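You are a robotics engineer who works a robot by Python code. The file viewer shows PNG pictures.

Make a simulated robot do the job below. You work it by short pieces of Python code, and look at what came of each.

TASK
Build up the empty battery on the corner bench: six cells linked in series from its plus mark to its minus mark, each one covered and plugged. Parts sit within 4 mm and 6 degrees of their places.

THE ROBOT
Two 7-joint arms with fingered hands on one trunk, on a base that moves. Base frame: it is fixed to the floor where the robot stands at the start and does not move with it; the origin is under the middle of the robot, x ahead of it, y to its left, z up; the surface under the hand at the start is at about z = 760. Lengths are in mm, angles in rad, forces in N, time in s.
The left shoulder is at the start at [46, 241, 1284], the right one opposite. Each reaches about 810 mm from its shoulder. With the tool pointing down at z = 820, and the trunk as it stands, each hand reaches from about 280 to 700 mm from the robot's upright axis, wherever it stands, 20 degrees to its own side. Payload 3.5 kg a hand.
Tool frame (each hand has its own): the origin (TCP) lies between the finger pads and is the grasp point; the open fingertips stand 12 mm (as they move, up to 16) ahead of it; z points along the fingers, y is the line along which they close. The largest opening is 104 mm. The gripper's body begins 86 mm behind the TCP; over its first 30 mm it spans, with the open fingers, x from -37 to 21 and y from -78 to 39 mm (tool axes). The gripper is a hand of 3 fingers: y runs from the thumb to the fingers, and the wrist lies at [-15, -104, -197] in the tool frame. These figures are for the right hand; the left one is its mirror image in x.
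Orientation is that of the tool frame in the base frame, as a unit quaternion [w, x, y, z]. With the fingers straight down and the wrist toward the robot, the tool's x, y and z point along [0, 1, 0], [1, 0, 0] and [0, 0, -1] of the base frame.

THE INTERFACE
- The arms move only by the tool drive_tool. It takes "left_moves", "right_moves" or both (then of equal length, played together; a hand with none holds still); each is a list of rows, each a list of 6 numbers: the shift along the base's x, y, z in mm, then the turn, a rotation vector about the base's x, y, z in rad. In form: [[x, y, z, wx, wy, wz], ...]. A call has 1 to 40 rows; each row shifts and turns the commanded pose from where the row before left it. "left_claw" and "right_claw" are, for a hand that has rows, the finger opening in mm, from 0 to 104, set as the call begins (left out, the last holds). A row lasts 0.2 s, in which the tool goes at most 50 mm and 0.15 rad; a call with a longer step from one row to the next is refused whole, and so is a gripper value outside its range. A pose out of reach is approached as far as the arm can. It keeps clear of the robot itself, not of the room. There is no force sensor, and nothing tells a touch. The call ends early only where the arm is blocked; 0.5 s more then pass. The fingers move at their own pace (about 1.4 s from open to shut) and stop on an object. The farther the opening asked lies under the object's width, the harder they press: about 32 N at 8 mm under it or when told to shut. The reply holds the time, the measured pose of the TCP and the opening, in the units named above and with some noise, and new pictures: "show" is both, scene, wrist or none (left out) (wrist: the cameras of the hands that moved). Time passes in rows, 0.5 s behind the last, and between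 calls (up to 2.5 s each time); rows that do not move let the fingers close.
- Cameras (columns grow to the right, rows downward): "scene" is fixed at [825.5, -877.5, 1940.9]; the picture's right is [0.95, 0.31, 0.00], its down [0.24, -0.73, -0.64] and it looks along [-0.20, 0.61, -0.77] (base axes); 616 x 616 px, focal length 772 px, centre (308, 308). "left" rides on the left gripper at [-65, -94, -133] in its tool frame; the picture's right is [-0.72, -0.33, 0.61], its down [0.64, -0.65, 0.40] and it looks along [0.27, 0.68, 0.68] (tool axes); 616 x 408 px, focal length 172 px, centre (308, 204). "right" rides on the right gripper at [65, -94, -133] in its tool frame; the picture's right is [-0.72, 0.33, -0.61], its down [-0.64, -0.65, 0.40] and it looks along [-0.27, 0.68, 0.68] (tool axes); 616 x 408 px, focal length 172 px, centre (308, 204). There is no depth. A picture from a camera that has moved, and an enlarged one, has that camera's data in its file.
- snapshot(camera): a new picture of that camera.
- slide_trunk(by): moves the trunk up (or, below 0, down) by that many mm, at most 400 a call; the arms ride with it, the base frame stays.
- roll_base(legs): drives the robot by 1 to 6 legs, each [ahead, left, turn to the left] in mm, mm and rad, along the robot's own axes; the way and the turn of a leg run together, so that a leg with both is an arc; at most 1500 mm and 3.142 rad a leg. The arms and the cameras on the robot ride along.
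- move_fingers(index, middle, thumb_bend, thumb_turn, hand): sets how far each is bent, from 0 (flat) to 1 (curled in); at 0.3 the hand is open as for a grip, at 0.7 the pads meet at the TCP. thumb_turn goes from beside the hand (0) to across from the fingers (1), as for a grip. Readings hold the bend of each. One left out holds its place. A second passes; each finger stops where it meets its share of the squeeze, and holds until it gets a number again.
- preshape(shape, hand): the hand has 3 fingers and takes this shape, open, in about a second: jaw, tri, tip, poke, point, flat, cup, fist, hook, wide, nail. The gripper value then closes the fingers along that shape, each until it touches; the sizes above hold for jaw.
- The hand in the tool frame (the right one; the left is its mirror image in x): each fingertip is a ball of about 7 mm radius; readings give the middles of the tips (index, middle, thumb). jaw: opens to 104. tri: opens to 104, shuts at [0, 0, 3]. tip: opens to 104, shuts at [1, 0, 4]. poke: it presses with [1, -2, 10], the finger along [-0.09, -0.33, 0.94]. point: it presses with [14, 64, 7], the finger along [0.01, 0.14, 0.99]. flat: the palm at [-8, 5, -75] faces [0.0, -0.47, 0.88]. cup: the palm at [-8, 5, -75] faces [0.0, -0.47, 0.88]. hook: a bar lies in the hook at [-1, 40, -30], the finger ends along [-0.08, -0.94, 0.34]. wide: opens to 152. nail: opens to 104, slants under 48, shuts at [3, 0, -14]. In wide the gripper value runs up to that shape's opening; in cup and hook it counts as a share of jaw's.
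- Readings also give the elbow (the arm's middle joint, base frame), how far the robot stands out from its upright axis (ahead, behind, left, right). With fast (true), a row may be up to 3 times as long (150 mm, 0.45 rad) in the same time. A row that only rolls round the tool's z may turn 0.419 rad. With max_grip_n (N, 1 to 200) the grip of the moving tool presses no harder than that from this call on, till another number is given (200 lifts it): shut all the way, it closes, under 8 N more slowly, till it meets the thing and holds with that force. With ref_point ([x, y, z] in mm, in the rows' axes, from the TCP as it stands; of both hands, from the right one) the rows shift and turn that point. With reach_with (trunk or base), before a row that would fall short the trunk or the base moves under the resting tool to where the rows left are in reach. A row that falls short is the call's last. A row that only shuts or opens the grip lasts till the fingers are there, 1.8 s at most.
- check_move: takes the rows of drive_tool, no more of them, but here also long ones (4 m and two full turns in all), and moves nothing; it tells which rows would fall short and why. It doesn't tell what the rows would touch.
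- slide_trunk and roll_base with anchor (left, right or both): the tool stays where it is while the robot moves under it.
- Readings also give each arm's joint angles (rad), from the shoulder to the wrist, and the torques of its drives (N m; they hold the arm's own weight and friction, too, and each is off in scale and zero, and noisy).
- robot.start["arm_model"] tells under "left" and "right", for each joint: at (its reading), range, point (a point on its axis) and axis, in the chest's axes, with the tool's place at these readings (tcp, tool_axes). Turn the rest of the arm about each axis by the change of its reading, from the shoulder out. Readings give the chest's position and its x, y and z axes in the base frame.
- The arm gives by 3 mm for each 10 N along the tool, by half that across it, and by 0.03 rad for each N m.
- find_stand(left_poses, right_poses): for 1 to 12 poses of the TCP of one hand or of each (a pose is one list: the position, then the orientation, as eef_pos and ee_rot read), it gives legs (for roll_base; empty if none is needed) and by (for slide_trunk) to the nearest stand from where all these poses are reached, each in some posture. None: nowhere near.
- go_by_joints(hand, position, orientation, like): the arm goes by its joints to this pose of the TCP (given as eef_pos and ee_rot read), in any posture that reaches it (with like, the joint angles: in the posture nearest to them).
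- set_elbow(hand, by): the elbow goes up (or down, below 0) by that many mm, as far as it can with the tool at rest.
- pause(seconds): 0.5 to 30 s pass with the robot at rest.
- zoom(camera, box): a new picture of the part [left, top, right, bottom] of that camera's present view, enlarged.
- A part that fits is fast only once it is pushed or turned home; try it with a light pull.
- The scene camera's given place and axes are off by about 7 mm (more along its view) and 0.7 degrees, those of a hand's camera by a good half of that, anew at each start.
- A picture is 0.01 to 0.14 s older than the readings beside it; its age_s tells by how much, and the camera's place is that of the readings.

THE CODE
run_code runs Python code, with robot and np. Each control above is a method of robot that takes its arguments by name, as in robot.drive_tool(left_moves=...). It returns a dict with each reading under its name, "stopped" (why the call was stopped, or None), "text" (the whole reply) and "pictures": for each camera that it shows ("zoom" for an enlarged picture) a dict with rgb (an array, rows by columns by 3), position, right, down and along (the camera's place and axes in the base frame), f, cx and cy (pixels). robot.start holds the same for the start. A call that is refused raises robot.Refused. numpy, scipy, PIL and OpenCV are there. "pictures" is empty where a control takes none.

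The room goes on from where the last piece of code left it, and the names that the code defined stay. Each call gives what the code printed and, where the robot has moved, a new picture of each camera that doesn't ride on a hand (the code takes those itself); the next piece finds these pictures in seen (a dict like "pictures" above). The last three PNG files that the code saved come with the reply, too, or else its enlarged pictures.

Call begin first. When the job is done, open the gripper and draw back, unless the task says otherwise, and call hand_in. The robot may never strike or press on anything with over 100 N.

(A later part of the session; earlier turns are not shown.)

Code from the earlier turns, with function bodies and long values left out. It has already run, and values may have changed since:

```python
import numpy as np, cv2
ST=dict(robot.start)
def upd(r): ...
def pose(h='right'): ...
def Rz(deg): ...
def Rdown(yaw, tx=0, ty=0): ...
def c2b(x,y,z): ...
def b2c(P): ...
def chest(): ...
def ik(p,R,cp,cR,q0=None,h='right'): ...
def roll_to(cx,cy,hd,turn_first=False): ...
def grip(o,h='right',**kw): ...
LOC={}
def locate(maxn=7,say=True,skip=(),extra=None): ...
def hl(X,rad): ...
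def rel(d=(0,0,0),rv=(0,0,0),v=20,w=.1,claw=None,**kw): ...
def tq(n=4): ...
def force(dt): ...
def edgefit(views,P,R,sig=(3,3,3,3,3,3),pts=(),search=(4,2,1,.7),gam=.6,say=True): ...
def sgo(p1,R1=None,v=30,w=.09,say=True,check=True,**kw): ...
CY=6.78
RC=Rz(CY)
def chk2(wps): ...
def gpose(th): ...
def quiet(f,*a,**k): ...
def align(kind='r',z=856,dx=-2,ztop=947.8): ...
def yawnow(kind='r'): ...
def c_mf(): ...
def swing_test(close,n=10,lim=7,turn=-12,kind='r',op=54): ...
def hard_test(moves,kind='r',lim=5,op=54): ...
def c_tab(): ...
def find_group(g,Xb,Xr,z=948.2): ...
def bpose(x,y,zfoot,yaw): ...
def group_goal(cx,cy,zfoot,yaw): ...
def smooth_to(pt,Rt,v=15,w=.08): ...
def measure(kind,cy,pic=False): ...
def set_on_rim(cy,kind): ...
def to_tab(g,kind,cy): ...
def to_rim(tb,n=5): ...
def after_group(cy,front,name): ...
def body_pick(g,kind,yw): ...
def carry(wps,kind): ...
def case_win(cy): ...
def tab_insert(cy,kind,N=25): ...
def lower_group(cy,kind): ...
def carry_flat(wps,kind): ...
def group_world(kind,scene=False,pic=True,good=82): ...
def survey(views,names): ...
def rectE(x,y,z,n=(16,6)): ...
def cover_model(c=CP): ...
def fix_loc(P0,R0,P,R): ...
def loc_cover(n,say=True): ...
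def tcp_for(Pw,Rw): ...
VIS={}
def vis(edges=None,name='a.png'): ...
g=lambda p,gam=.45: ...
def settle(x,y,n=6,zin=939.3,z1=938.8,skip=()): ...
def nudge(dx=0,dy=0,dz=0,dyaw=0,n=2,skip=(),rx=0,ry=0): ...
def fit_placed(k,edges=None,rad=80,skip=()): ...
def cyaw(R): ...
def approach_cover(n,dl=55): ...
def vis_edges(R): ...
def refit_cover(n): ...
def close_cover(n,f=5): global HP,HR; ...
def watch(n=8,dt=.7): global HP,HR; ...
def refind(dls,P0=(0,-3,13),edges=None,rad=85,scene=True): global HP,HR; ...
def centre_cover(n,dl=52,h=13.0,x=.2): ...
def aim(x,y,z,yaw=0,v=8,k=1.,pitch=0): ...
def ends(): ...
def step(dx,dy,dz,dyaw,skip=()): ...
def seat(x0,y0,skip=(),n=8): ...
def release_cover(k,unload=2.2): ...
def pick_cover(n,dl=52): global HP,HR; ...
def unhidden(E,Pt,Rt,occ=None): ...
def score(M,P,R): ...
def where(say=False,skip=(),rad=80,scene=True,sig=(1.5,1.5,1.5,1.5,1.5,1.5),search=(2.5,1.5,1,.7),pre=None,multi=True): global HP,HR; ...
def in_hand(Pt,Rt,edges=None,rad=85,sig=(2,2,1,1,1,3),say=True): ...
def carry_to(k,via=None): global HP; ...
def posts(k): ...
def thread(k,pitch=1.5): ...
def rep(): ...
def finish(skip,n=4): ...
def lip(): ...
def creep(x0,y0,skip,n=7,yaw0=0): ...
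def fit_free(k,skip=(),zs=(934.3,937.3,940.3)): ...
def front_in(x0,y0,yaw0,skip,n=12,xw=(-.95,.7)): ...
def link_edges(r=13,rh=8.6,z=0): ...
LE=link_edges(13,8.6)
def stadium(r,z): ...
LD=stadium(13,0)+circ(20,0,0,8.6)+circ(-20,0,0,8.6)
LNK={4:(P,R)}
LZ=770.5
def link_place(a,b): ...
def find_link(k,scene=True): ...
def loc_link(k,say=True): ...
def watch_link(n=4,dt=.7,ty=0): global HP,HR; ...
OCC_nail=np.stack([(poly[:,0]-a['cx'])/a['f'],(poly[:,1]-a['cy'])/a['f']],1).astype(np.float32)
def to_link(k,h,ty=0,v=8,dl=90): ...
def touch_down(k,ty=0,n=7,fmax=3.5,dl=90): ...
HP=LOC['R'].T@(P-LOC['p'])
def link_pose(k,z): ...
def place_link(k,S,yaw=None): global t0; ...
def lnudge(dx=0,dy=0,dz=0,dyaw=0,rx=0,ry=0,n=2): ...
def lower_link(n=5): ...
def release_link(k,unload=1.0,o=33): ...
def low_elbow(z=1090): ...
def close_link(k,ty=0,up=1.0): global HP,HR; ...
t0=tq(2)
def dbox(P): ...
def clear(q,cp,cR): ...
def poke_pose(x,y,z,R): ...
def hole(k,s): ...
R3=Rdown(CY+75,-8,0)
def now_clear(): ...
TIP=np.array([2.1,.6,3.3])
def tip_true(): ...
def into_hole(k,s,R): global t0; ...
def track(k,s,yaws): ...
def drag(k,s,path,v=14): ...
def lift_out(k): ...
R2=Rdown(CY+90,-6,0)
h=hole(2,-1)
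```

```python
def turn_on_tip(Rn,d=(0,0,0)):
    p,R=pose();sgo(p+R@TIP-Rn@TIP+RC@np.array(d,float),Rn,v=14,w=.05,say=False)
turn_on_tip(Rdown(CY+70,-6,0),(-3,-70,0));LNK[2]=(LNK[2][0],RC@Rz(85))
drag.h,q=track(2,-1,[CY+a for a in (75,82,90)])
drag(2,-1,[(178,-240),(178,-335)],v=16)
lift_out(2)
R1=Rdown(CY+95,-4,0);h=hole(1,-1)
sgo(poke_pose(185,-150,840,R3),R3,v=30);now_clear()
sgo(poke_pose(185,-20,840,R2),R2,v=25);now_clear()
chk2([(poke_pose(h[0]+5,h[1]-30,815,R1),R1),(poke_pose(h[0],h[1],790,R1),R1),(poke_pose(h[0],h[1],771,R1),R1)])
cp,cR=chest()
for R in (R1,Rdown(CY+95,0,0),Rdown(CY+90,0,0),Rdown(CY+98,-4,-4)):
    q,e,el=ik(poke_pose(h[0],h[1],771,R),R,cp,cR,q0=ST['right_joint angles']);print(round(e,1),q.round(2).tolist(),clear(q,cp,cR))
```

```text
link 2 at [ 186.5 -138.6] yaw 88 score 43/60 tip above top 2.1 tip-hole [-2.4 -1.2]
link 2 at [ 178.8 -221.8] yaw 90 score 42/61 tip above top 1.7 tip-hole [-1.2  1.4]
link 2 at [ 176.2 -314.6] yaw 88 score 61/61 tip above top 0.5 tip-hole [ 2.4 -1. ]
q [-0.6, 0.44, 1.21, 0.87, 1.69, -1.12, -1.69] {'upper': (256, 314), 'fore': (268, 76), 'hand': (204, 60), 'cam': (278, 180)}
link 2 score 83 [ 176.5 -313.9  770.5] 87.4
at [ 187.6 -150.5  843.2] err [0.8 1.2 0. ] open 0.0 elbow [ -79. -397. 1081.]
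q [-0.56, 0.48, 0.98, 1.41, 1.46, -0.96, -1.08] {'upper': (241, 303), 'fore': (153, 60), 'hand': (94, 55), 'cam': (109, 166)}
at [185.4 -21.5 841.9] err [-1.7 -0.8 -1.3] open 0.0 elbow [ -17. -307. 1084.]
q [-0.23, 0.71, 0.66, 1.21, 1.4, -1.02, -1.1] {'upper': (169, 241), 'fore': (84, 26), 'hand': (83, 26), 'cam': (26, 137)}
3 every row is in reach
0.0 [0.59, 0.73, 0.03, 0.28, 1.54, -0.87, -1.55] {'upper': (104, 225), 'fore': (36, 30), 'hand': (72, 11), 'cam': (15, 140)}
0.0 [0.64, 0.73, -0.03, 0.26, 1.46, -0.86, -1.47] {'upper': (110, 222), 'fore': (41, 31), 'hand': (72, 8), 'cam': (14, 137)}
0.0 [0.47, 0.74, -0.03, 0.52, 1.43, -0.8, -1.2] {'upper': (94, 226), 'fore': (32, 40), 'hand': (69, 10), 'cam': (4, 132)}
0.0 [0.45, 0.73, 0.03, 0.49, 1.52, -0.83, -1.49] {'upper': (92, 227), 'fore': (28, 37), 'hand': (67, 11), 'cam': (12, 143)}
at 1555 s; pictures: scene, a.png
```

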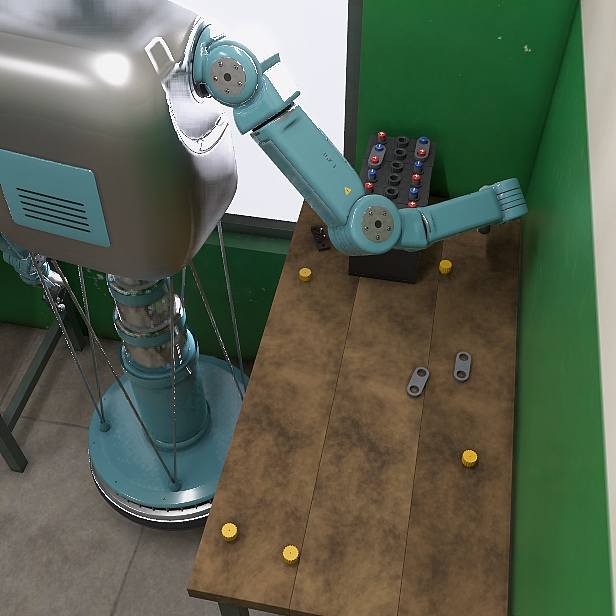

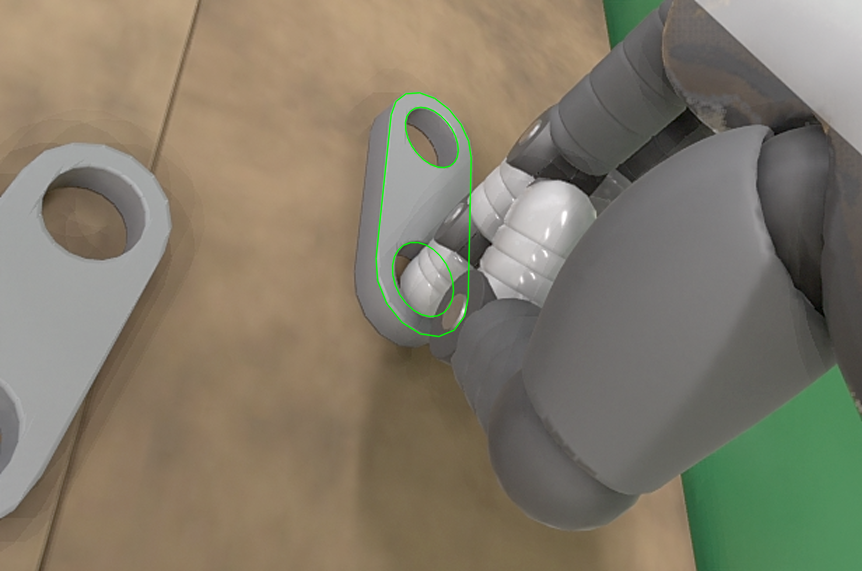

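```python
R1=Rdown(CY+98,-7,-3)
q,e,el=ik(poke_pose(h[0],h[1],771,R1),R1,cp,cR,q0=ST['right_joint angles']);print(round(e,1),q.round(2).tolist(),clear(q,cp,cR))
upd(robot.set_elbow(hand='right',by=40));now_clear()
sgo(poke_pose(h[0]+8,h[1]-60,830,R1),R1,v=20);now_clear()
sgo(poke_pose(h[0]+5,h[1]-30,812,R1),R1,v=12);now_clear()
locate();find_link(1,scene=False);vis(LD)
```

```text
0.0 [0.5, 0.72, 0.08, 0.38, 1.59, -0.86, -1.63] {'upper': (95, 227), 'fore': (28, 32), 'hand': (70, 13), 'cam': (15, 140)}
q [-0.38, 0.87, 0.46, 1.21, 1.68, -0.82, -1.09] {'upper': (205, 214), 'fore': (95, 27), 'hand': (82, 27), 'cam': (26, 138)}
at [182.5  44.8 834. ] err [1.5 0.3 0.7] open 0.0 elbow [  13. -263. 1105.]
q [-0.05, 0.87, 0.26, 1.03, 1.63, -0.87, -1.24] {'upper': (151, 209), 'fore': (68, 24), 'hand': (78, 24), 'cam': (24, 131)}
at [177.7  74.5 815. ] err [-0.2 -0.1 -0.3] open 0.0 elbow [   5. -226. 1098.]
q [0.13, 0.83, 0.16, 0.88, 1.59, -0.86, -1.3] {'upper': (121, 215), 'fore': (49, 28), 'hand': (74, 28), 'cam': (20, 135)}
loc [178.   74.4 815. ] vs reading [ 0.3 -0.1 -0. ] marks 
link 1 score 57 [192.3 106.1 770.5] -3.2
at 1558 s; pictures: scene, a.png
```

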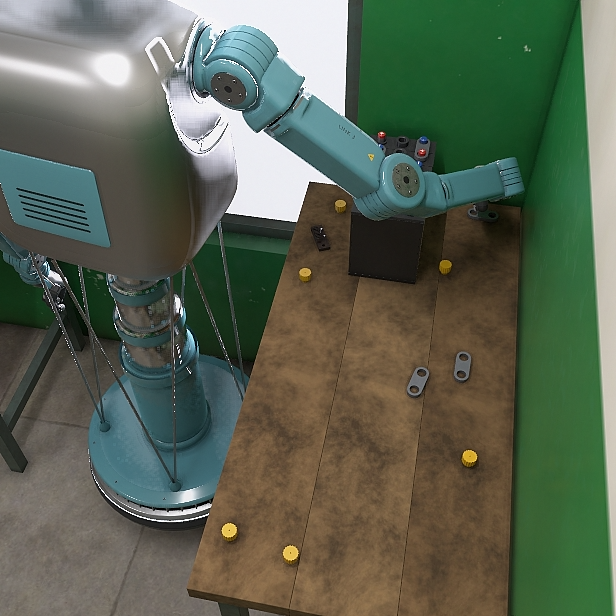

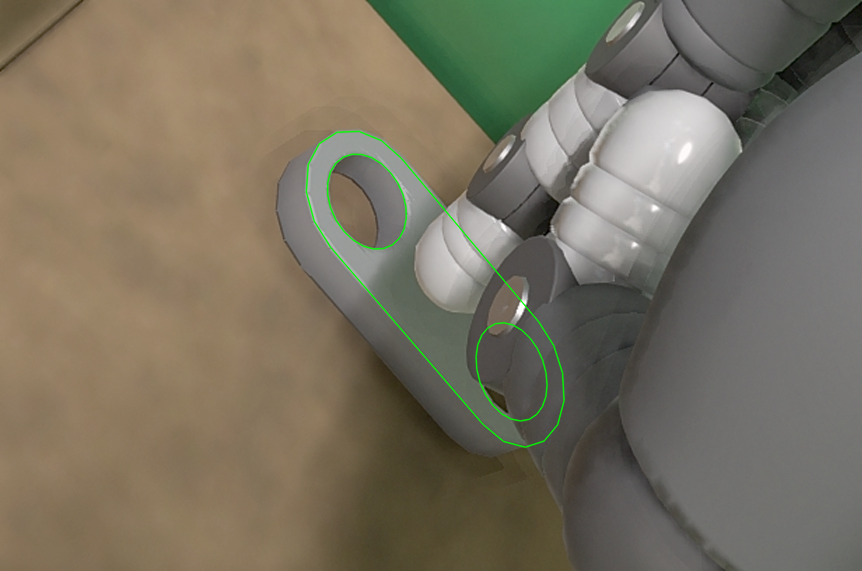

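```python
into_hole(1,-1,R1)
```

```text
link in tool [-16.1  23.4  48.5] TCP above top 44.4 x [-0.  -0.3  0.1] score 47 51
link in tool [-16.6  -5.7  24.4] TCP above top 24.0 x [-1.  -0.  -0.3] score 41 58
   tip-hole [-0.2 -0.3 20.7]
link in tool [-17.6  -3.8  12. ] TCP above top 11.4 x [-1.1 -0.1  0.1] score 22 29
   tip-hole [-0.5 -0.8  8.1]
link in tool [-21.2  -4.3   4.8] TCP above top 4.1 x [2.9 1.  0.1] score 10 16
   tip-hole [-3.9  0.3  0.8] F [ 0.3 -0.  -0.3]
q [0.54, 0.72, 0.09, 0.32, 1.57, -0.87, -1.66] {'upper': (98, 227), 'fore': (30, 31), 'hand': (71, 10), 'cam': (16, 139)}
at 1564 s; pictures: scene, a.png
```

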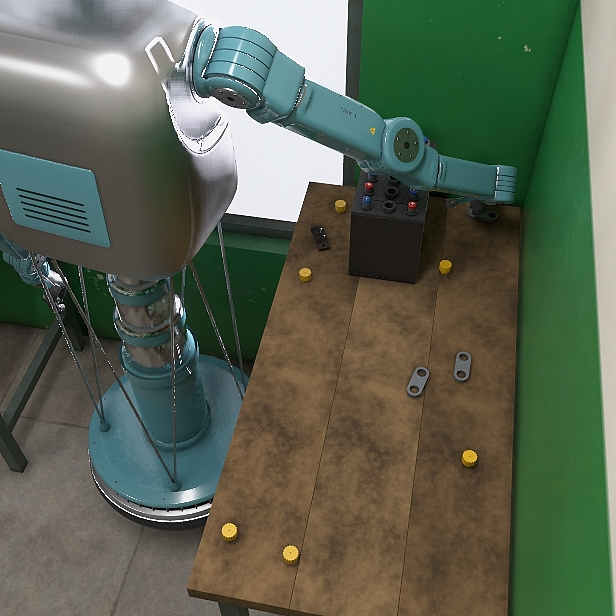

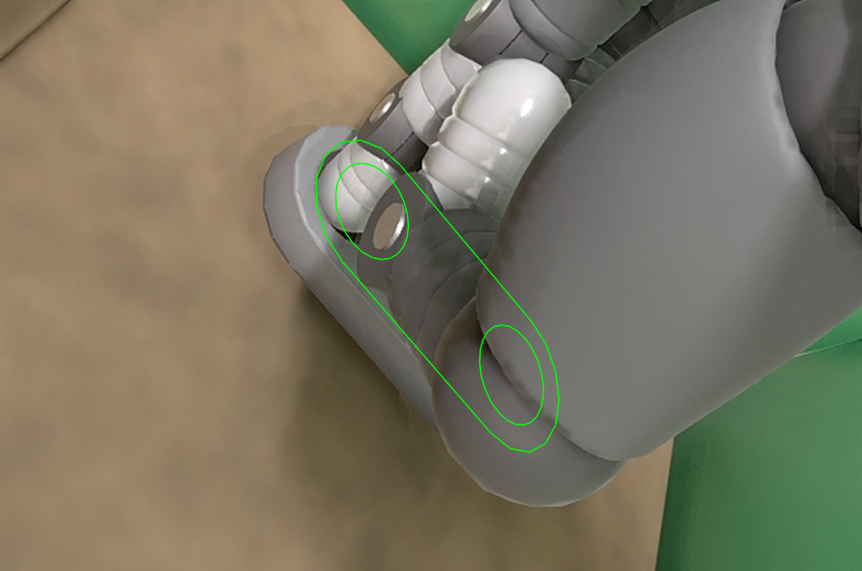

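```python
turn_on_tip(R1,(3,-40,0));now_clear()
turn_on_tip(Rdown(CY+92,-6,-1),(6,-70,0));now_clear()
LNK[1]=(LNK[1][0],RC@Rz(80));drag.h,q=track(1,-1,[CY+a for a in (70,77,84,90)])
turn_on_tip(Rdown(CY+85,-6,0),(5,-80,np.clip(1-drag.h,-1,1)));now_clear()
drag.h,q=track(1,-1,[CY+a for a in (80,86,92)]);vis(LD)
```

```text
q [0.26, 0.75, 0.18, 0.62, 1.62, -0.87, -1.53] {'upper': (97, 226), 'fore': (22, 29), 'hand': (73, 29), 'cam': (18, 137)}
q [-0.08, 0.79, 0.29, 0.87, 1.72, -0.81, -1.4] {'upper': (143, 226), 'fore': (46, 30), 'hand': (78, 30), 'cam': (16, 140)}
link 1 at [181.9  16.7] yaw 77 score 25/25 tip above top 1.3 tip-hole [ 2.3 -0.7]
q [-0.36, 0.74, 0.49, 1.0, 1.79, -0.78, -1.38] {'upper': (195, 240), 'fore': (94, 35), 'hand': (81, 35), 'cam': (59, 145)}
link 1 at [184.  -61.6] yaw 88 score 42/44 tip above top 1.2 tip-hole [ 1.6 -1.1]
at 1571 s; pictures: scene, a.png
```

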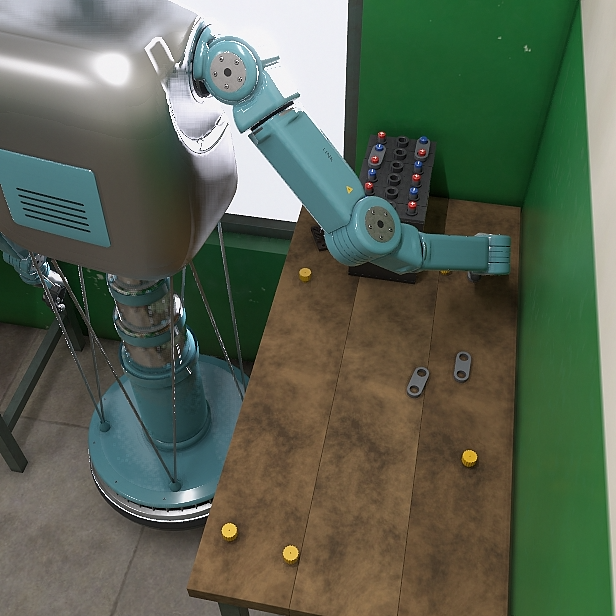

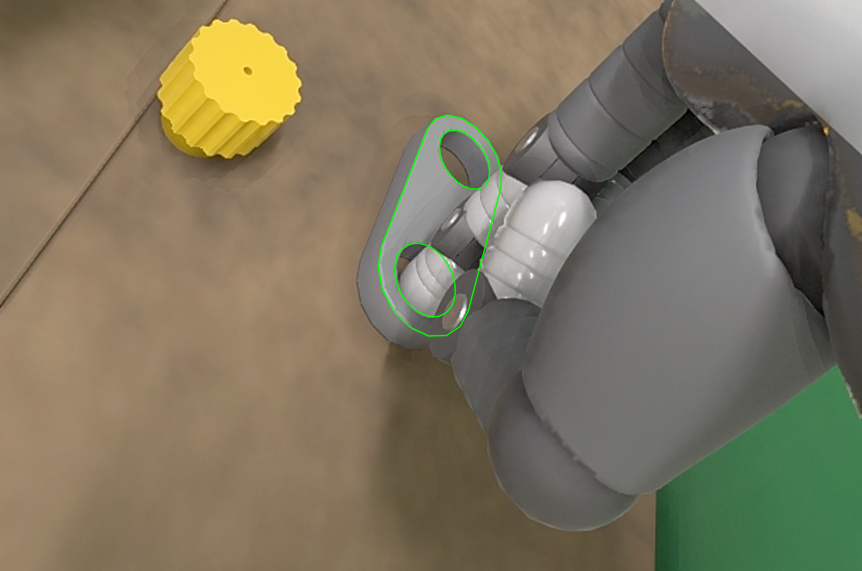

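```python
turn_on_tip(Rdown(CY+72,-6,0),(-12,-75,0));drag.h,q=track(1,-1,[CY+a for a in (76,82,88)])
drag(1,-1,[(166,-200),(172,-251)],v=14)
lift_out(1)
sgo(c2b(150,-270,900),Rdown(CY+70),v=30)
sgo(c2b(60,-200,1050),Rdown(CY+65),v=35);now_clear()
roll_to(-485,-262,33,turn_first=True)
print(ST['right_joint angles'],b2c(ST['right_elbow']))
r=upd(robot.preshape(shape='nail',hand='right'));grip(37,max_grip_n=6);OCC=OCC_nail
for k in (1,2,3):
    P,R=LNK[k];Rg=Rdown(cyaw(R)-90);q,e,el=ik(P-[0,0,16],Rg,*chest(),q0=[.5,.5,-.4,1.3,.2,-1.3,.9]);print(k,round(e,1),q.round(2).tolist(),clear(q,*chest()))
```

```text
link 1 at [ 174.7 -135.6] yaw 81 score 52/52 tip above top -0.3 tip-hole [ 1.5 -1.9]
link 1 at [ 170.7 -177.3] yaw 87 score 43/58 tip above top 2.0 tip-hole [-3.  -1.5]
link 1 at [ 168.4 -228.7] yaw 90 score 57/59 tip above top 0.4 tip-hole [ 2.  -2.8]
q [-0.74, 0.5, 0.83, 1.13, 1.92, -0.79, -1.5] {'upper': (272, 306), 'fore': (218, 80), 'hand': (132, 69), 'cam': (197, 185)}
link 1 score 86 [ 168.5 -232.4  770.5] 88.7
at [ 150.8 -269.2  900.9] err [0.7 0.9 0.9] open 0.0 elbow [-120. -488. 1160.]
at [  59.6 -199.1 1049.4] err [-0.5  0.8 -0.6] open 0.0 elbow [-152. -469. 1117.]
q [-0.83, 0.25, 1.48, 2.4, 1.32, -1.47, -0.24] {'upper': (307, 340), 'fore': (291, 199), 'hand': (124, 177), 'cam': (252, 302)}
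base [-482.  -266.2] hd 33.1 R [ -99.9 -627.4 1049.8] L [-622.6   33.4  508.6]
[-0.829, 0.246, 1.478, 2.402, 1.319, -1.473, -0.243] [-444.8 -648.1 1116.5]
open 36.7 [[2.3, 25.0, -13.9], [-8.4, -4.6, -46.7], [0.6, -25.5, -15.2]] [0.67, 0.93, 0.46, 1.0]
1 0.0 [0.58, 0.3, -0.49, 0.88, -0.08, -0.87, 1.06] {'upper': (259, 356), 'fore': (75, 164), 'hand': (75, 65), 'cam': (8, 186)}
2 0.0 [0.44, 0.46, -0.42, 1.04, 0.03, -0.86, 1.0] {'upper': (318, 363), 'fore': (154, 156), 'hand': (154, 57), 'cam': (88, 176)}
3 0.0 [0.15, 0.56, -0.38, 1.44, -0.07, -1.09, 1.31] {'upper': (390, 412), 'fore': (185, 231), 'hand': (185, 130), 'cam': (120, 234)}
at 1589 s; pictures: scene, a.png
```

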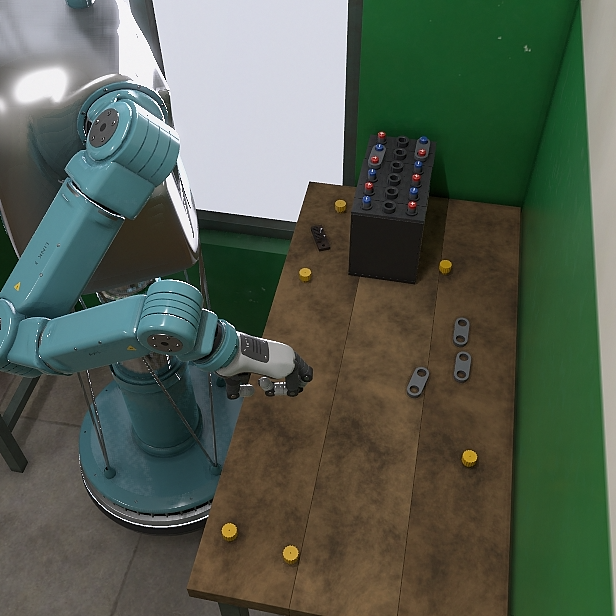

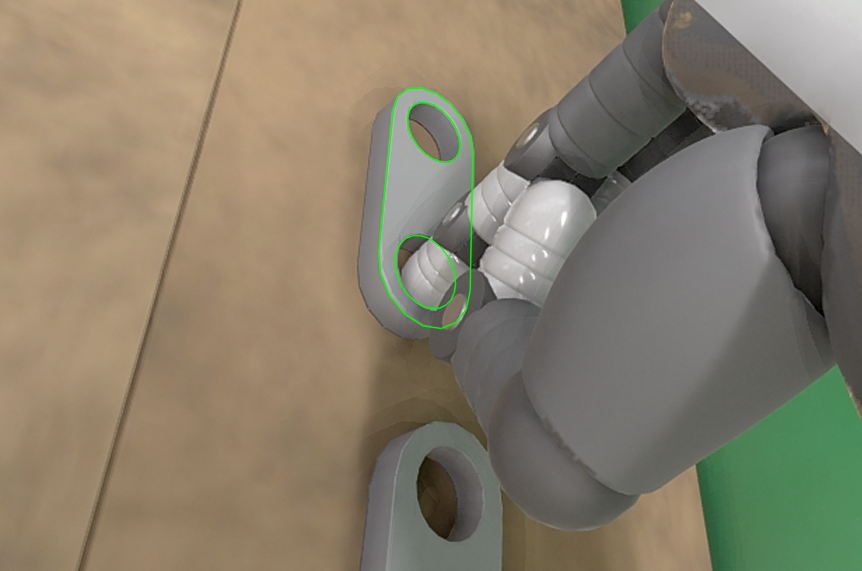

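```python
for k in (1,2,3):
    P,R=LNK[k];LNK[k]=(P,R@Rz(180))
def reach_link(k,ty=0):
    global t0
    P,R=LNK[k];Rg=Rdown(cyaw(R)+90,0,ty)
    sgo(P+[0,0,130],Rg,v=40,w=.08);now_clear()
    sgo(P+[0,0,40],Rg,v=30,w=.08);now_clear()
    find_link(k,scene=False);loc_link(k)
    to_link(k,20,ty=ty,v=12);to_link(k,4,ty=ty,v=5)
    t0=tq(2);touch_down(k,fmax=2.8);now_clear()
reach_link(3)
assert LOC['p'][2]-LZ<-15.8
close_link(3,0,.6)
```

```text
at [ 102.2 -365.3  901. ] err [-0.  -1.3  0.5] open 36.7 elbow [-232. -489. 1013.]
q [0.11, 0.28, 0.12, 1.92, -0.15, -1.52, 0.72] {'upper': (352, 453), 'fore': (225, 231), 'hand': (205, 131), 'cam': (146, 234)}
at [ 104.4 -362.7  812.1] err [1.9 1.6 1.6] open 36.7 elbow [-250. -484. 1007.]
q [0.07, 0.23, 0.1, 1.66, -0.22, -1.21, 0.8] {'upper': (355, 473), 'fore': (191, 232), 'hand': (191, 131), 'cam': (120, 235)}
link 3 score 66 [ 101.6 -362.   770.5] -103.3
link in tool [ 1.1 -2.9 40.5] TCP above top 40.5 x [-0.1 -0.4  0.6] score 59 70
link in tool [1.4 0.5 5. ] TCP above top 5.0 x [ 0.4 -1.5 -0.9] score 76 92
link in tool [  2.9  -2.4 -14. ] TCP above top -14.0 x [ 0.5 -1.6 -0.2] score 55 71
link in tool [  2.1  -0.8 -14.6] TCP above top -14.6 x [ 0.5 -1.4 -0.2] score 52 68
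   F [-0.5  0.2  0.9]
link in tool [  2.4  -0.8 -16.2] TCP above top -16.2 x [-0.5 -1.1 -0.6] score 44 62
   F [-0.4 -0.1  0.9]
link in tool [  2.5  -1.1 -17.3] TCP above top -17.3 x [ 0.4 -1.6 -0.9] score 45 62
   F [ 0.7 -0.3  0.2]
link in tool [  1.7  -0.6 -17.1] TCP above top -17.2 x [ 0.5 -1.2 -0.3] score 42 61
   F [-0.2 -1.4  3.8]
q [0.08, 0.2, 0.09, 1.44, -0.28, -1.0, 0.86] {'upper': (347, 474), 'fore': (185, 235), 'hand': (185, 133), 'cam': (120, 238)}
link in tool [  1.4  -0.4 -16.2] TCP above top -16.3 x [ 1.  -2.3 -0.2] score 44 62
open 22.9 [[2.5, 18.1, -14.3], [-9.2, -3.2, -53.3], [1.9, -20.3, -14.9]] [0.72, 0.97, 0.5, 1.0]
[  1.3  -1.6 -16.4] [1.8 0.3 1.2] 51 22.8 [2.5, 18.1, -14.3] [1.9, -20.3, -14.9]
[  1.4  -1.7 -16.5] [2.1 0.4 1.4] 50 22.8 [2.5, 18.1, -14.3] [1.9, -20.3, -14.9]
[  1.5  -1.7 -16.3] [1.3 0.6 1.6] 49 21.9 [3.8, 18.1, -13.2] [1.9, -20.3, -14.9]
[  1.5  -1.8 -16.4] [1.  0.7 1.6] 51 21.9 [3.8, 18.1, -13.2] [1.9, -20.3, -14.9]
[  1.6  -1.9 -16.4] [0.9 0.8 1.7] 52 21.9 [3.8, 18.1, -13.2] [1.9, -20.3, -14.9]
[  1.6  -1.9 -16.4] [0.7 0.9 1.8] 55 21.9 [3.8, 18.1, -13.2] [1.9, -20.3, -14.9]
at 1610 s; pictures: scene, a.png
```

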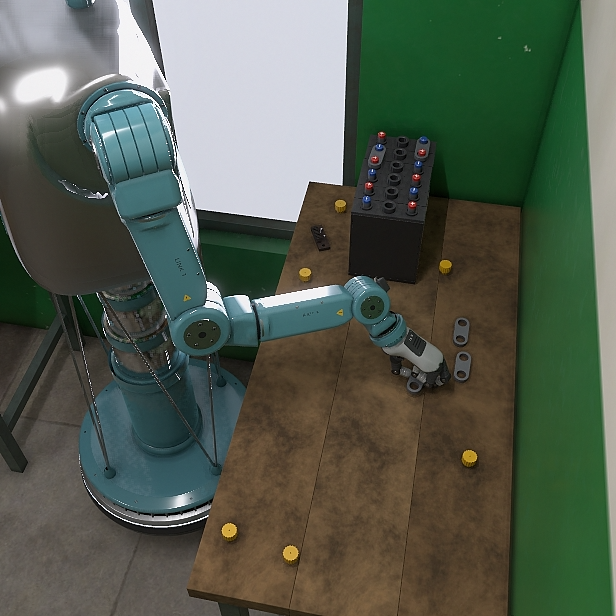

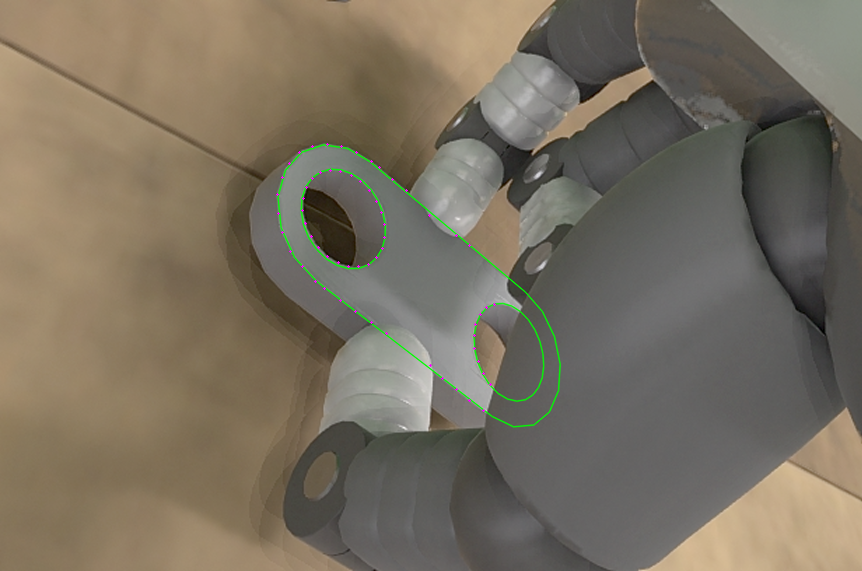

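```python
def carry_link(k,S,ty=0):
    sgo(np.r_[pose()[0][:2],850],v=25,say=False)
    sgo(c2b(80,-270,990),Rdown(CY+5,0,ty),v=35,w=.08);now_clear()
    watch_link(1,ty=ty)
    Pw,Rw=link_pose(k,990);p,R=tcp_for(Pw,Rw)
    chk2([(p,R),(p-[0,0,45],R)])
    sgo(p,R,v=30,w=.08);now_clear()
    where(skip=S,rad=48);where(skip=S,rad=48)
S=('C3b','C4r');carry_link(34,S);place_link(34,S,-89.7)
```

```text
at [  78.4 -269.9  989.2] err [-1.6 -0.1 -0.8] open 21.8 elbow [-189. -451. 1024.]
q [0.32, 0.26, -0.04, 2.08, -0.06, -1.76, 0.52] {'upper': (300, 410), 'fore': (235, 253), 'hand': (144, 154), 'cam': (171, 284)}
[  1.9  -1.9 -16. ] [-0.   1.7 -0.2] 54 21.8 [2.7, 18.4, -13.7] [3.3, -20.3, -14.9]
4 every row is in reach
at [ 44.   -1.9 974.6] err [0.9 0.3 0.6] open 21.6 elbow [-132. -280. 1119.]
q [0.92, -0.05, -0.78, 1.19, -0.07, -1.68, 1.2] {'upper': (179, 354), 'fore': (143, 123), 'hand': (39, 122), 'cam': (135, 58)}
  held at [41.77, -1.74, 989.44] rpy [0.7, 1.24, -89.06] HP [1.4, -0.8, -14.2] n 7 score 107/171
  held at [42.04, -2.02, 989.18] rpy [1.04, 0.32, -89.7] HP [1.1, -0.5, -13.9] n 7 score 108/173
  held at [41.25, -0.37, 972.16] rpy [-0.04, -0.08, -88.64] HP [0.9, -0.3, -14.1] n 7 score 112/173
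  held at [41.15, -0.29, 968.66] rpy [-0.33, -0.54, -89.89] HP [0.8, -0.2, -13.9] n 7 score 104/170
  held at [41.87, 0.33, 960.18] rpy [-0.06, -1.51, -90.55] HP [0.6, 0.2, -13.7] n 7 score 109/170
[ 0.  -0.2  0.8]
at 1622 s; pictures: scene, a.png
```

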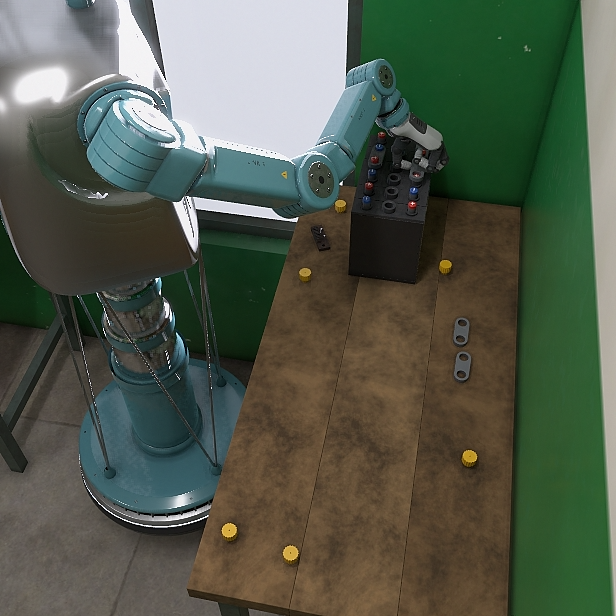

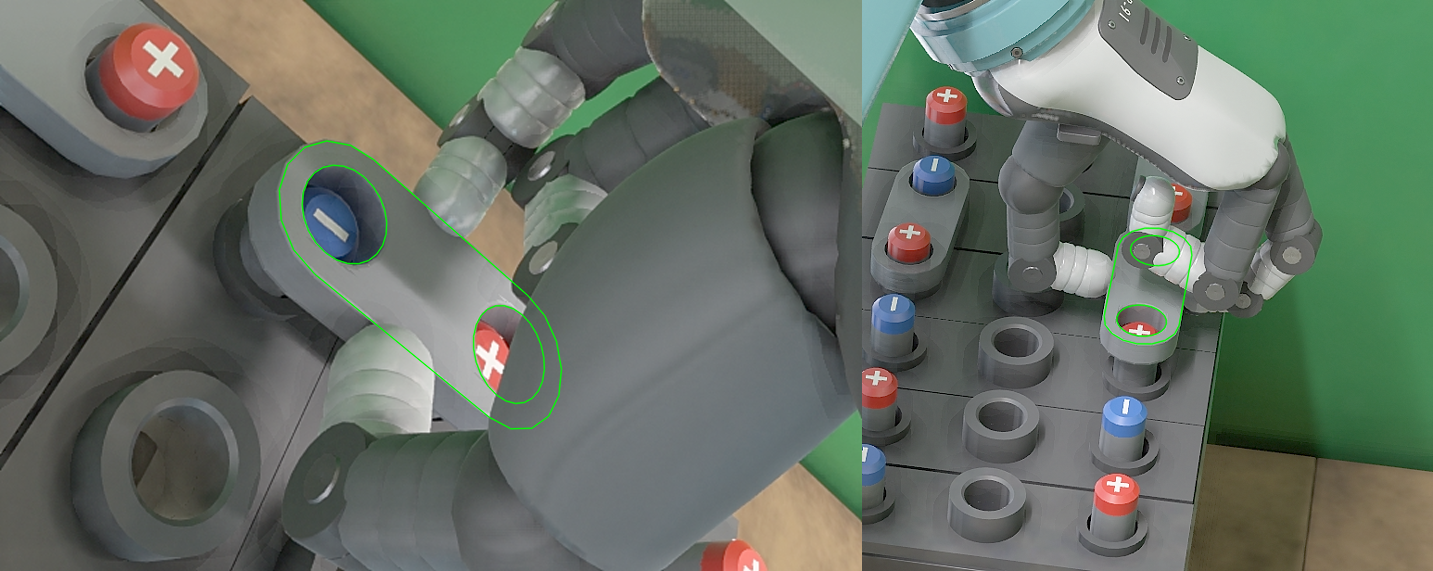

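```python
lnudge(-.4,0,-3)
lower_link(6)
assert VIS['P'][2]<949
VIS['R']=Rz(cyaw(VIS['R']));VIS['P'][2]=947.5
release_link(34,.8)
grip(37)
sgo(c2b(80,-270,1000),Rdown(CY+5),v=40,w=.08)
```

```text
held at [40.99, 0.1, 956.84] rpy [0.25, -1.82, -90.55] HP [0.6, 0.2, -13.7] n 7 score 111/169
     F [ 0.7 -0.  -0.9]
  held at [41.64, 0.39, 954.52] rpy [0.24, -1.4, -90.32] HP [0.6, 0.0, -13.8] n 7 score 109/169
     F [0.4 0.1 0.2]
  held at [41.97, 0.42, 952.67] rpy [0.33, -1.9, -90.81] HP [0.7, 0.2, -13.5] n 7 score 110/169
     F [ 0.3 -0.2  0.1]
  held at [42.0, 0.32, 951.27] rpy [0.64, -1.9, -90.65] HP [0.5, 0.2, -13.6] n 7 score 105/169
     F [ 0.4 -0.1 -0.1]
  held at [41.55, 0.14, 948.71] rpy [1.28, -1.92, -90.69] HP [0.5, 0.3, -13.6] n 7 score 99/169
     F [ 0.3 -0.  -0. ]
  held at [41.73, 0.28, 947.45] rpy [1.02, -0.35, -90.82] HP [0.5, 0.2, -13.7] n 7 score 101/168
     F [ 0.  -0.2  2.3]
open 32.8 [[2.4, 23.2, -13.5], [-9.5, -4.0, -49.7], [2.4, -26.2, -13.9]] [0.7, 0.94, 0.49, 1.0]
at [ 32.3 -12.4 988.3] err [ 0.1  1.7 -0.5] open 33.0 elbow [-120. -292. 1124.]
fit x [-0.09, -0.74, 0.03, 1.27, 0.41, -0.03] inliers 144/200 med 0.27
34 at [40.99, 0.38, 947.53] rpy [1.27, 0.41, -90.85]
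open 37.1 [[2.5, 25.2, -14.3], [-9.0, -3.1, -47.6], [0.9, -26.6, -14.6]] [0.67, 0.93, 0.46, 1.0]
at [  79.6 -271.8 1000.8] err [-0.2 -1.8  0.8] open 37.4 elbow [-101. -551. 1115.]
at 1638 s; pictures: scene, a.png
```

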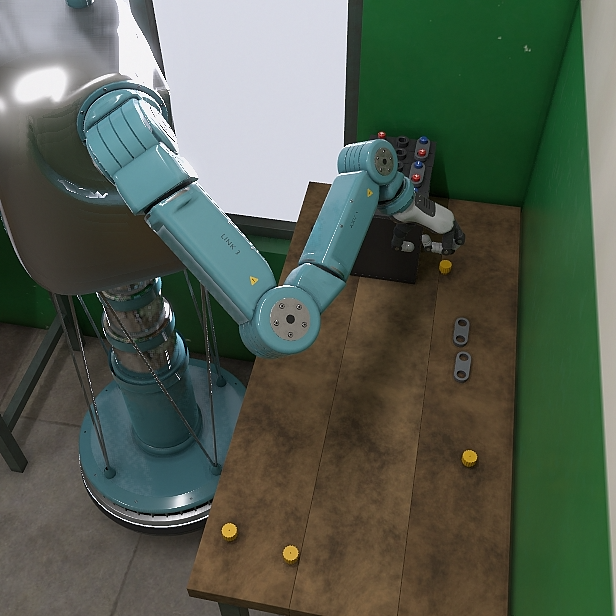

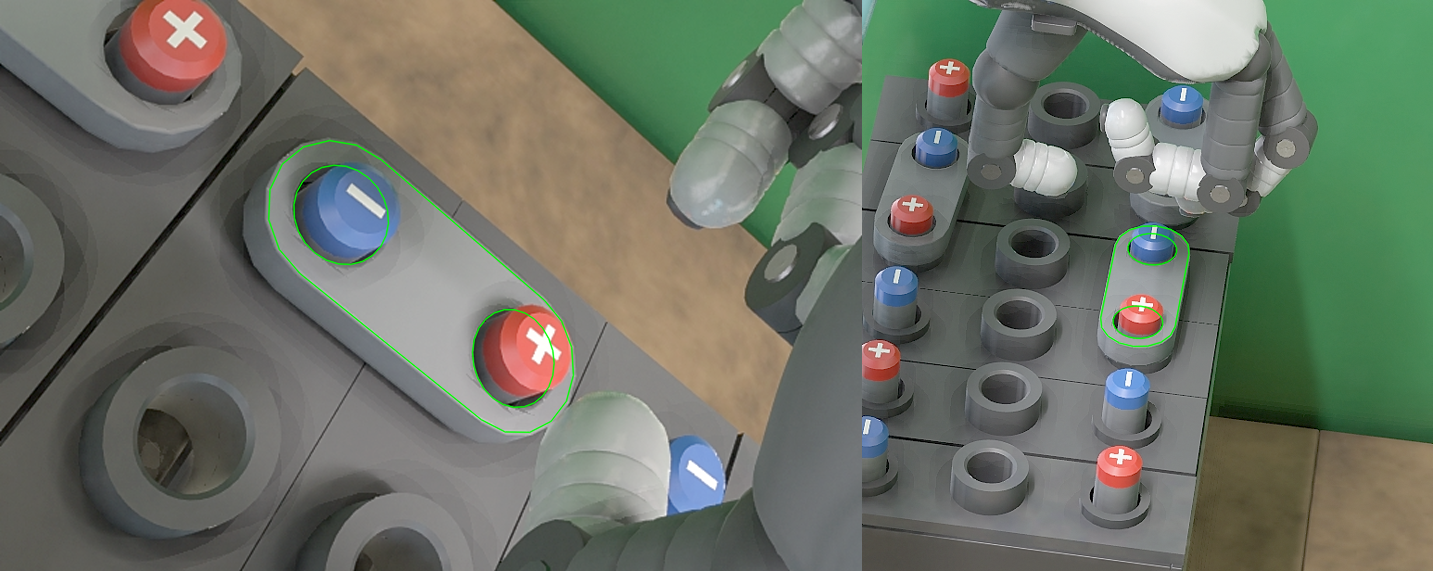

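```python
reach_link(2,8)
assert LOC['p'][2]-LZ<-15.8
close_link(2,8,.6)
assert HP[2]<-14.5
S=('C4b','C5r');carry_link(45,S,8);place_link(45,S,-90.2)
```

```text
at [ 176.2 -312.8  900.1] err [-0.4  1.1 -0.4] open 37.4 elbow [-118. -559. 1100.]
q [0.41, 0.8, -0.45, 1.6, 0.36, -1.15, 1.1] {'upper': (406, 338), 'fore': (218, 158), 'hand': (187, 57), 'cam': (139, 178)}
at [ 177.8 -315.   810.4] err [ 1.4 -0.9 -0.1] open 37.4 elbow [-129. -535. 1074.]
q [0.39, 0.68, -0.51, 1.33, 0.25, -0.9, 1.12] {'upper': (378, 352), 'fore': (187, 158), 'hand': (180, 57), 'cam': (110, 177)}
link 2 score 64 [ 178.3 -313.1  770.5] -91.4
link in tool [-2.2  0.3 38.7] TCP above top 38.6 x [-0.1 -0.7  0.6] score 60 61
link in tool [-0.4  0.1  4.9] TCP above top 4.9 x [-0.4 -0.9 -1.6] score 68 81
link in tool [  1.3  -2.  -13.1] TCP above top -13.2 x [-0.3 -1.8 -0.6] score 54 66
link in tool [  1.6  -0.7 -14.3] TCP above top -14.4 x [-0.4 -1.6 -0.2] score 53 63
   F [ 0.3  0.4 -0.6]
link in tool [  2.3  -1.2 -15.6] TCP above top -15.7 x [-0.1 -2.  -0.5] score 52 61
   F [ 0.1 -0.5  0.6]
link in tool [  2.4  -1.2 -17.1] TCP above top -17.2 x [-1.2 -0.6 -0.2] score 52 60
   F [ 0.1 -0.2  1.1]
link in tool [  2.3  -1.1 -16.6] TCP above top -16.7 x [-1.2 -0.5 -0.3] score 52 61
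   F [-0.4 -0.7  3.4]
q [0.44, 0.57, -0.54, 1.05, 0.21, -0.7, 1.09] {'upper': (344, 355), 'fore': (183, 155), 'hand': (180, 55), 'cam': (109, 175)}
link in tool [  2.3  -1.  -16.8] TCP above top -17.0 x [-1.2 -0.6 -0.3] score 51 60
open 23.9 [[3.2, 18.1, -14.0], [-9.5, -3.3, -51.3], [1.9, -20.1, -16.6]] [0.72, 0.95, 0.5, 1.0]
[  2.2  -1.6 -16.5] [ 1.1  0.1 -0.6] 55 22.3 [2.1, 17.9, -13.7] [2.4, -19.7, -14.9]
[  2.2  -1.1 -16.1] [1.6 0.2 0.3] 57 22.3 [2.1, 17.9, -13.7] [2.4, -19.7, -14.9]
[  2.1  -1.1 -15.7] [ 1.3  0.7 -0. ] 56 22.6 [1.5, 18.1, -13.1] [3.2, -19.9, -15.1]
[  2.2  -1.4 -15.6] [1.8 0.8 0.1] 60 22.1 [2.4, 18.0, -13.7] [3.2, -19.9, -15.1]
[  2.2  -1.5 -15.7] [1.9 1.  0.1] 57 22.1 [2.4, 18.0, -13.7] [3.2, -19.9, -15.1]
[  2.2  -1.3 -15.6] [2.  0.9 0.5] 58 22.1 [2.4, 18.0, -13.7] [3.2, -19.9, -15.1]
at [  79.3 -270.9  990.8] err [-0.6 -0.9  0.8] open 22.0 elbow [-115. -574. 1115.]
q [0.4, 0.86, -0.44, 2.1, 0.43, -1.52, 1.19] {'upper': (419, 336), 'fore': (253, 249), 'hand': (148, 152), 'cam': (188, 280)}
[  2.2  -1.1 -15.4] [2.3 0.8 0.2] 61 22.0 [2.4, 18.0, -13.7] [3.2, -19.9, -15.1]
4 every row is in reach
at [-42.7 -39.1 974.1] err [ 1.3  2.2 -0.3] open 22.0 elbow [-145. -340. 1072.]
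q [0.73, 0.11, -0.89, 1.72, -0.01, -1.88, 1.44] {'upper': (200, 362), 'fore': (150, 186), 'hand': (37, 173), 'cam': (163, 114)}
  held at [-44.92, -40.77, 989.17] rpy [-0.88, 1.11, -89.78] HP [1.9, -0.5, -14.4] n 7 score 98/166
  held at [-44.63, -41.02, 988.7] rpy [-1.35, -0.22, -90.65] HP [1.6, -0.2, -14.0] n 7 score 104/168
  held at [-45.49, -42.11, 972.4] rpy [0.11, -0.11, -90.4] HP [1.6, -0.3, -14.2] n 7 score 109/168
  held at [-44.34, -40.21, 967.49] rpy [0.45, -0.36, -90.65] HP [1.6, -0.2, -14.1] n 7 score 106/167
  held at [-44.64, -40.97, 961.16] rpy [0.21, -0.18, -90.03] HP [1.6, -0.2, -14.2] n 7 score 101/167
[ 0.6 -0.  -0.3]
at 1668 s; pictures: scene, a.png
```

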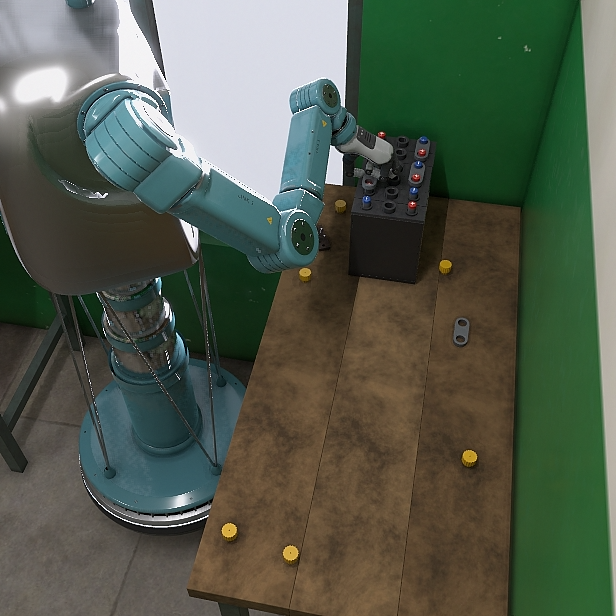

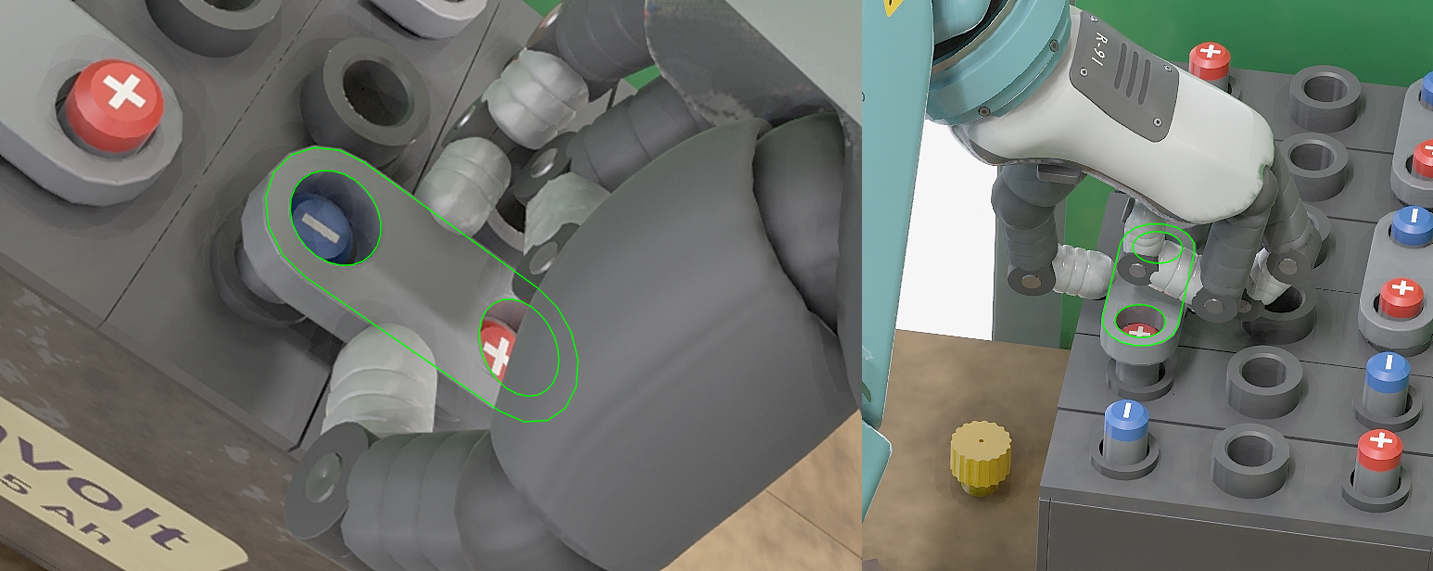

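```python
lnudge(0,0,-3)
lower_link(6)
assert VIS['P'][2]<950.5
VIS['R']=Rz(cyaw(VIS['R']));VIS['P'][2]=947.5
release_link(45,.8)
grip(37)
sgo(c2b(100,-270,1000),Rdown(CY+5,0,12),v=40,w=.08)
```

```text
held at [-44.4, -40.48, 958.41] rpy [0.26, -0.27, -90.1] HP [1.7, -0.3, -14.3] n 7 score 107/167
     F [ 0.6  0.3 -0.5]
  held at [-44.26, -40.53, 956.28] rpy [0.41, -0.41, -90.14] HP [1.6, -0.2, -14.2] n 7 score 106/167
     F [ 0.3  0.  -0.3]
  held at [-44.9, -40.62, 954.06] rpy [0.88, -0.8, -90.52] HP [1.6, -0.0, -14.1] n 7 score 117/166
     F [-0.2  0.   0.1]
  held at [-45.12, -40.84, 951.75] rpy [1.45, -0.64, -90.13] HP [1.6, -0.1, -14.4] n 7 score 98/166
     F [ 0.5  0.2 -0.7]
  held at [-44.15, -41.37, 950.57] rpy [1.74, -0.49, -90.08] HP [1.6, -0.1, -14.3] n 7 score 103/166
     F [-0.2 -0.1  0.5]
  held at [-44.89, -40.84, 948.21] rpy [0.88, -0.14, -89.97] HP [1.6, -0.1, -14.2] n 7 score 103/166
     F [ 0.3  0.2 -0.3]
  held at [-44.4, -40.83, 947.27] rpy [1.22, 0.56, -90.23] HP [1.5, -0.1, -14.2] n 7 score 102/166
     F [1.2 0.5 0.3]
open 32.6 [[2.2, 23.8, -13.9], [-9.2, -4.3, -49.0], [0.9, -24.6, -14.7]] [0.69, 0.94, 0.5, 1.0]
at [-53.6 -53.7 985.4] err [-0.7  0.5 -2.2] open 32.6 elbow [-137. -352. 1071.]
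fit x [0.14, -0.14, -0.03, 0.8, 0.6, -0.06] inliers 140/200 med 0.23
45 at [-44.54, -40.97, 947.47] rpy [0.8, 0.6, -90.29]
open 36.5 [[1.2, 25.5, -13.5], [-9.7, -2.9, -47.5], [1.6, -27.0, -15.4]] [0.66, 0.93, 0.45, 1.0]
at [  99.5 -270.2 1002.6] err [-0.5 -0.3  2.6] open 36.7 elbow [-115. -579. 1117.]
at 1684 s; pictures: scene, a.png
```

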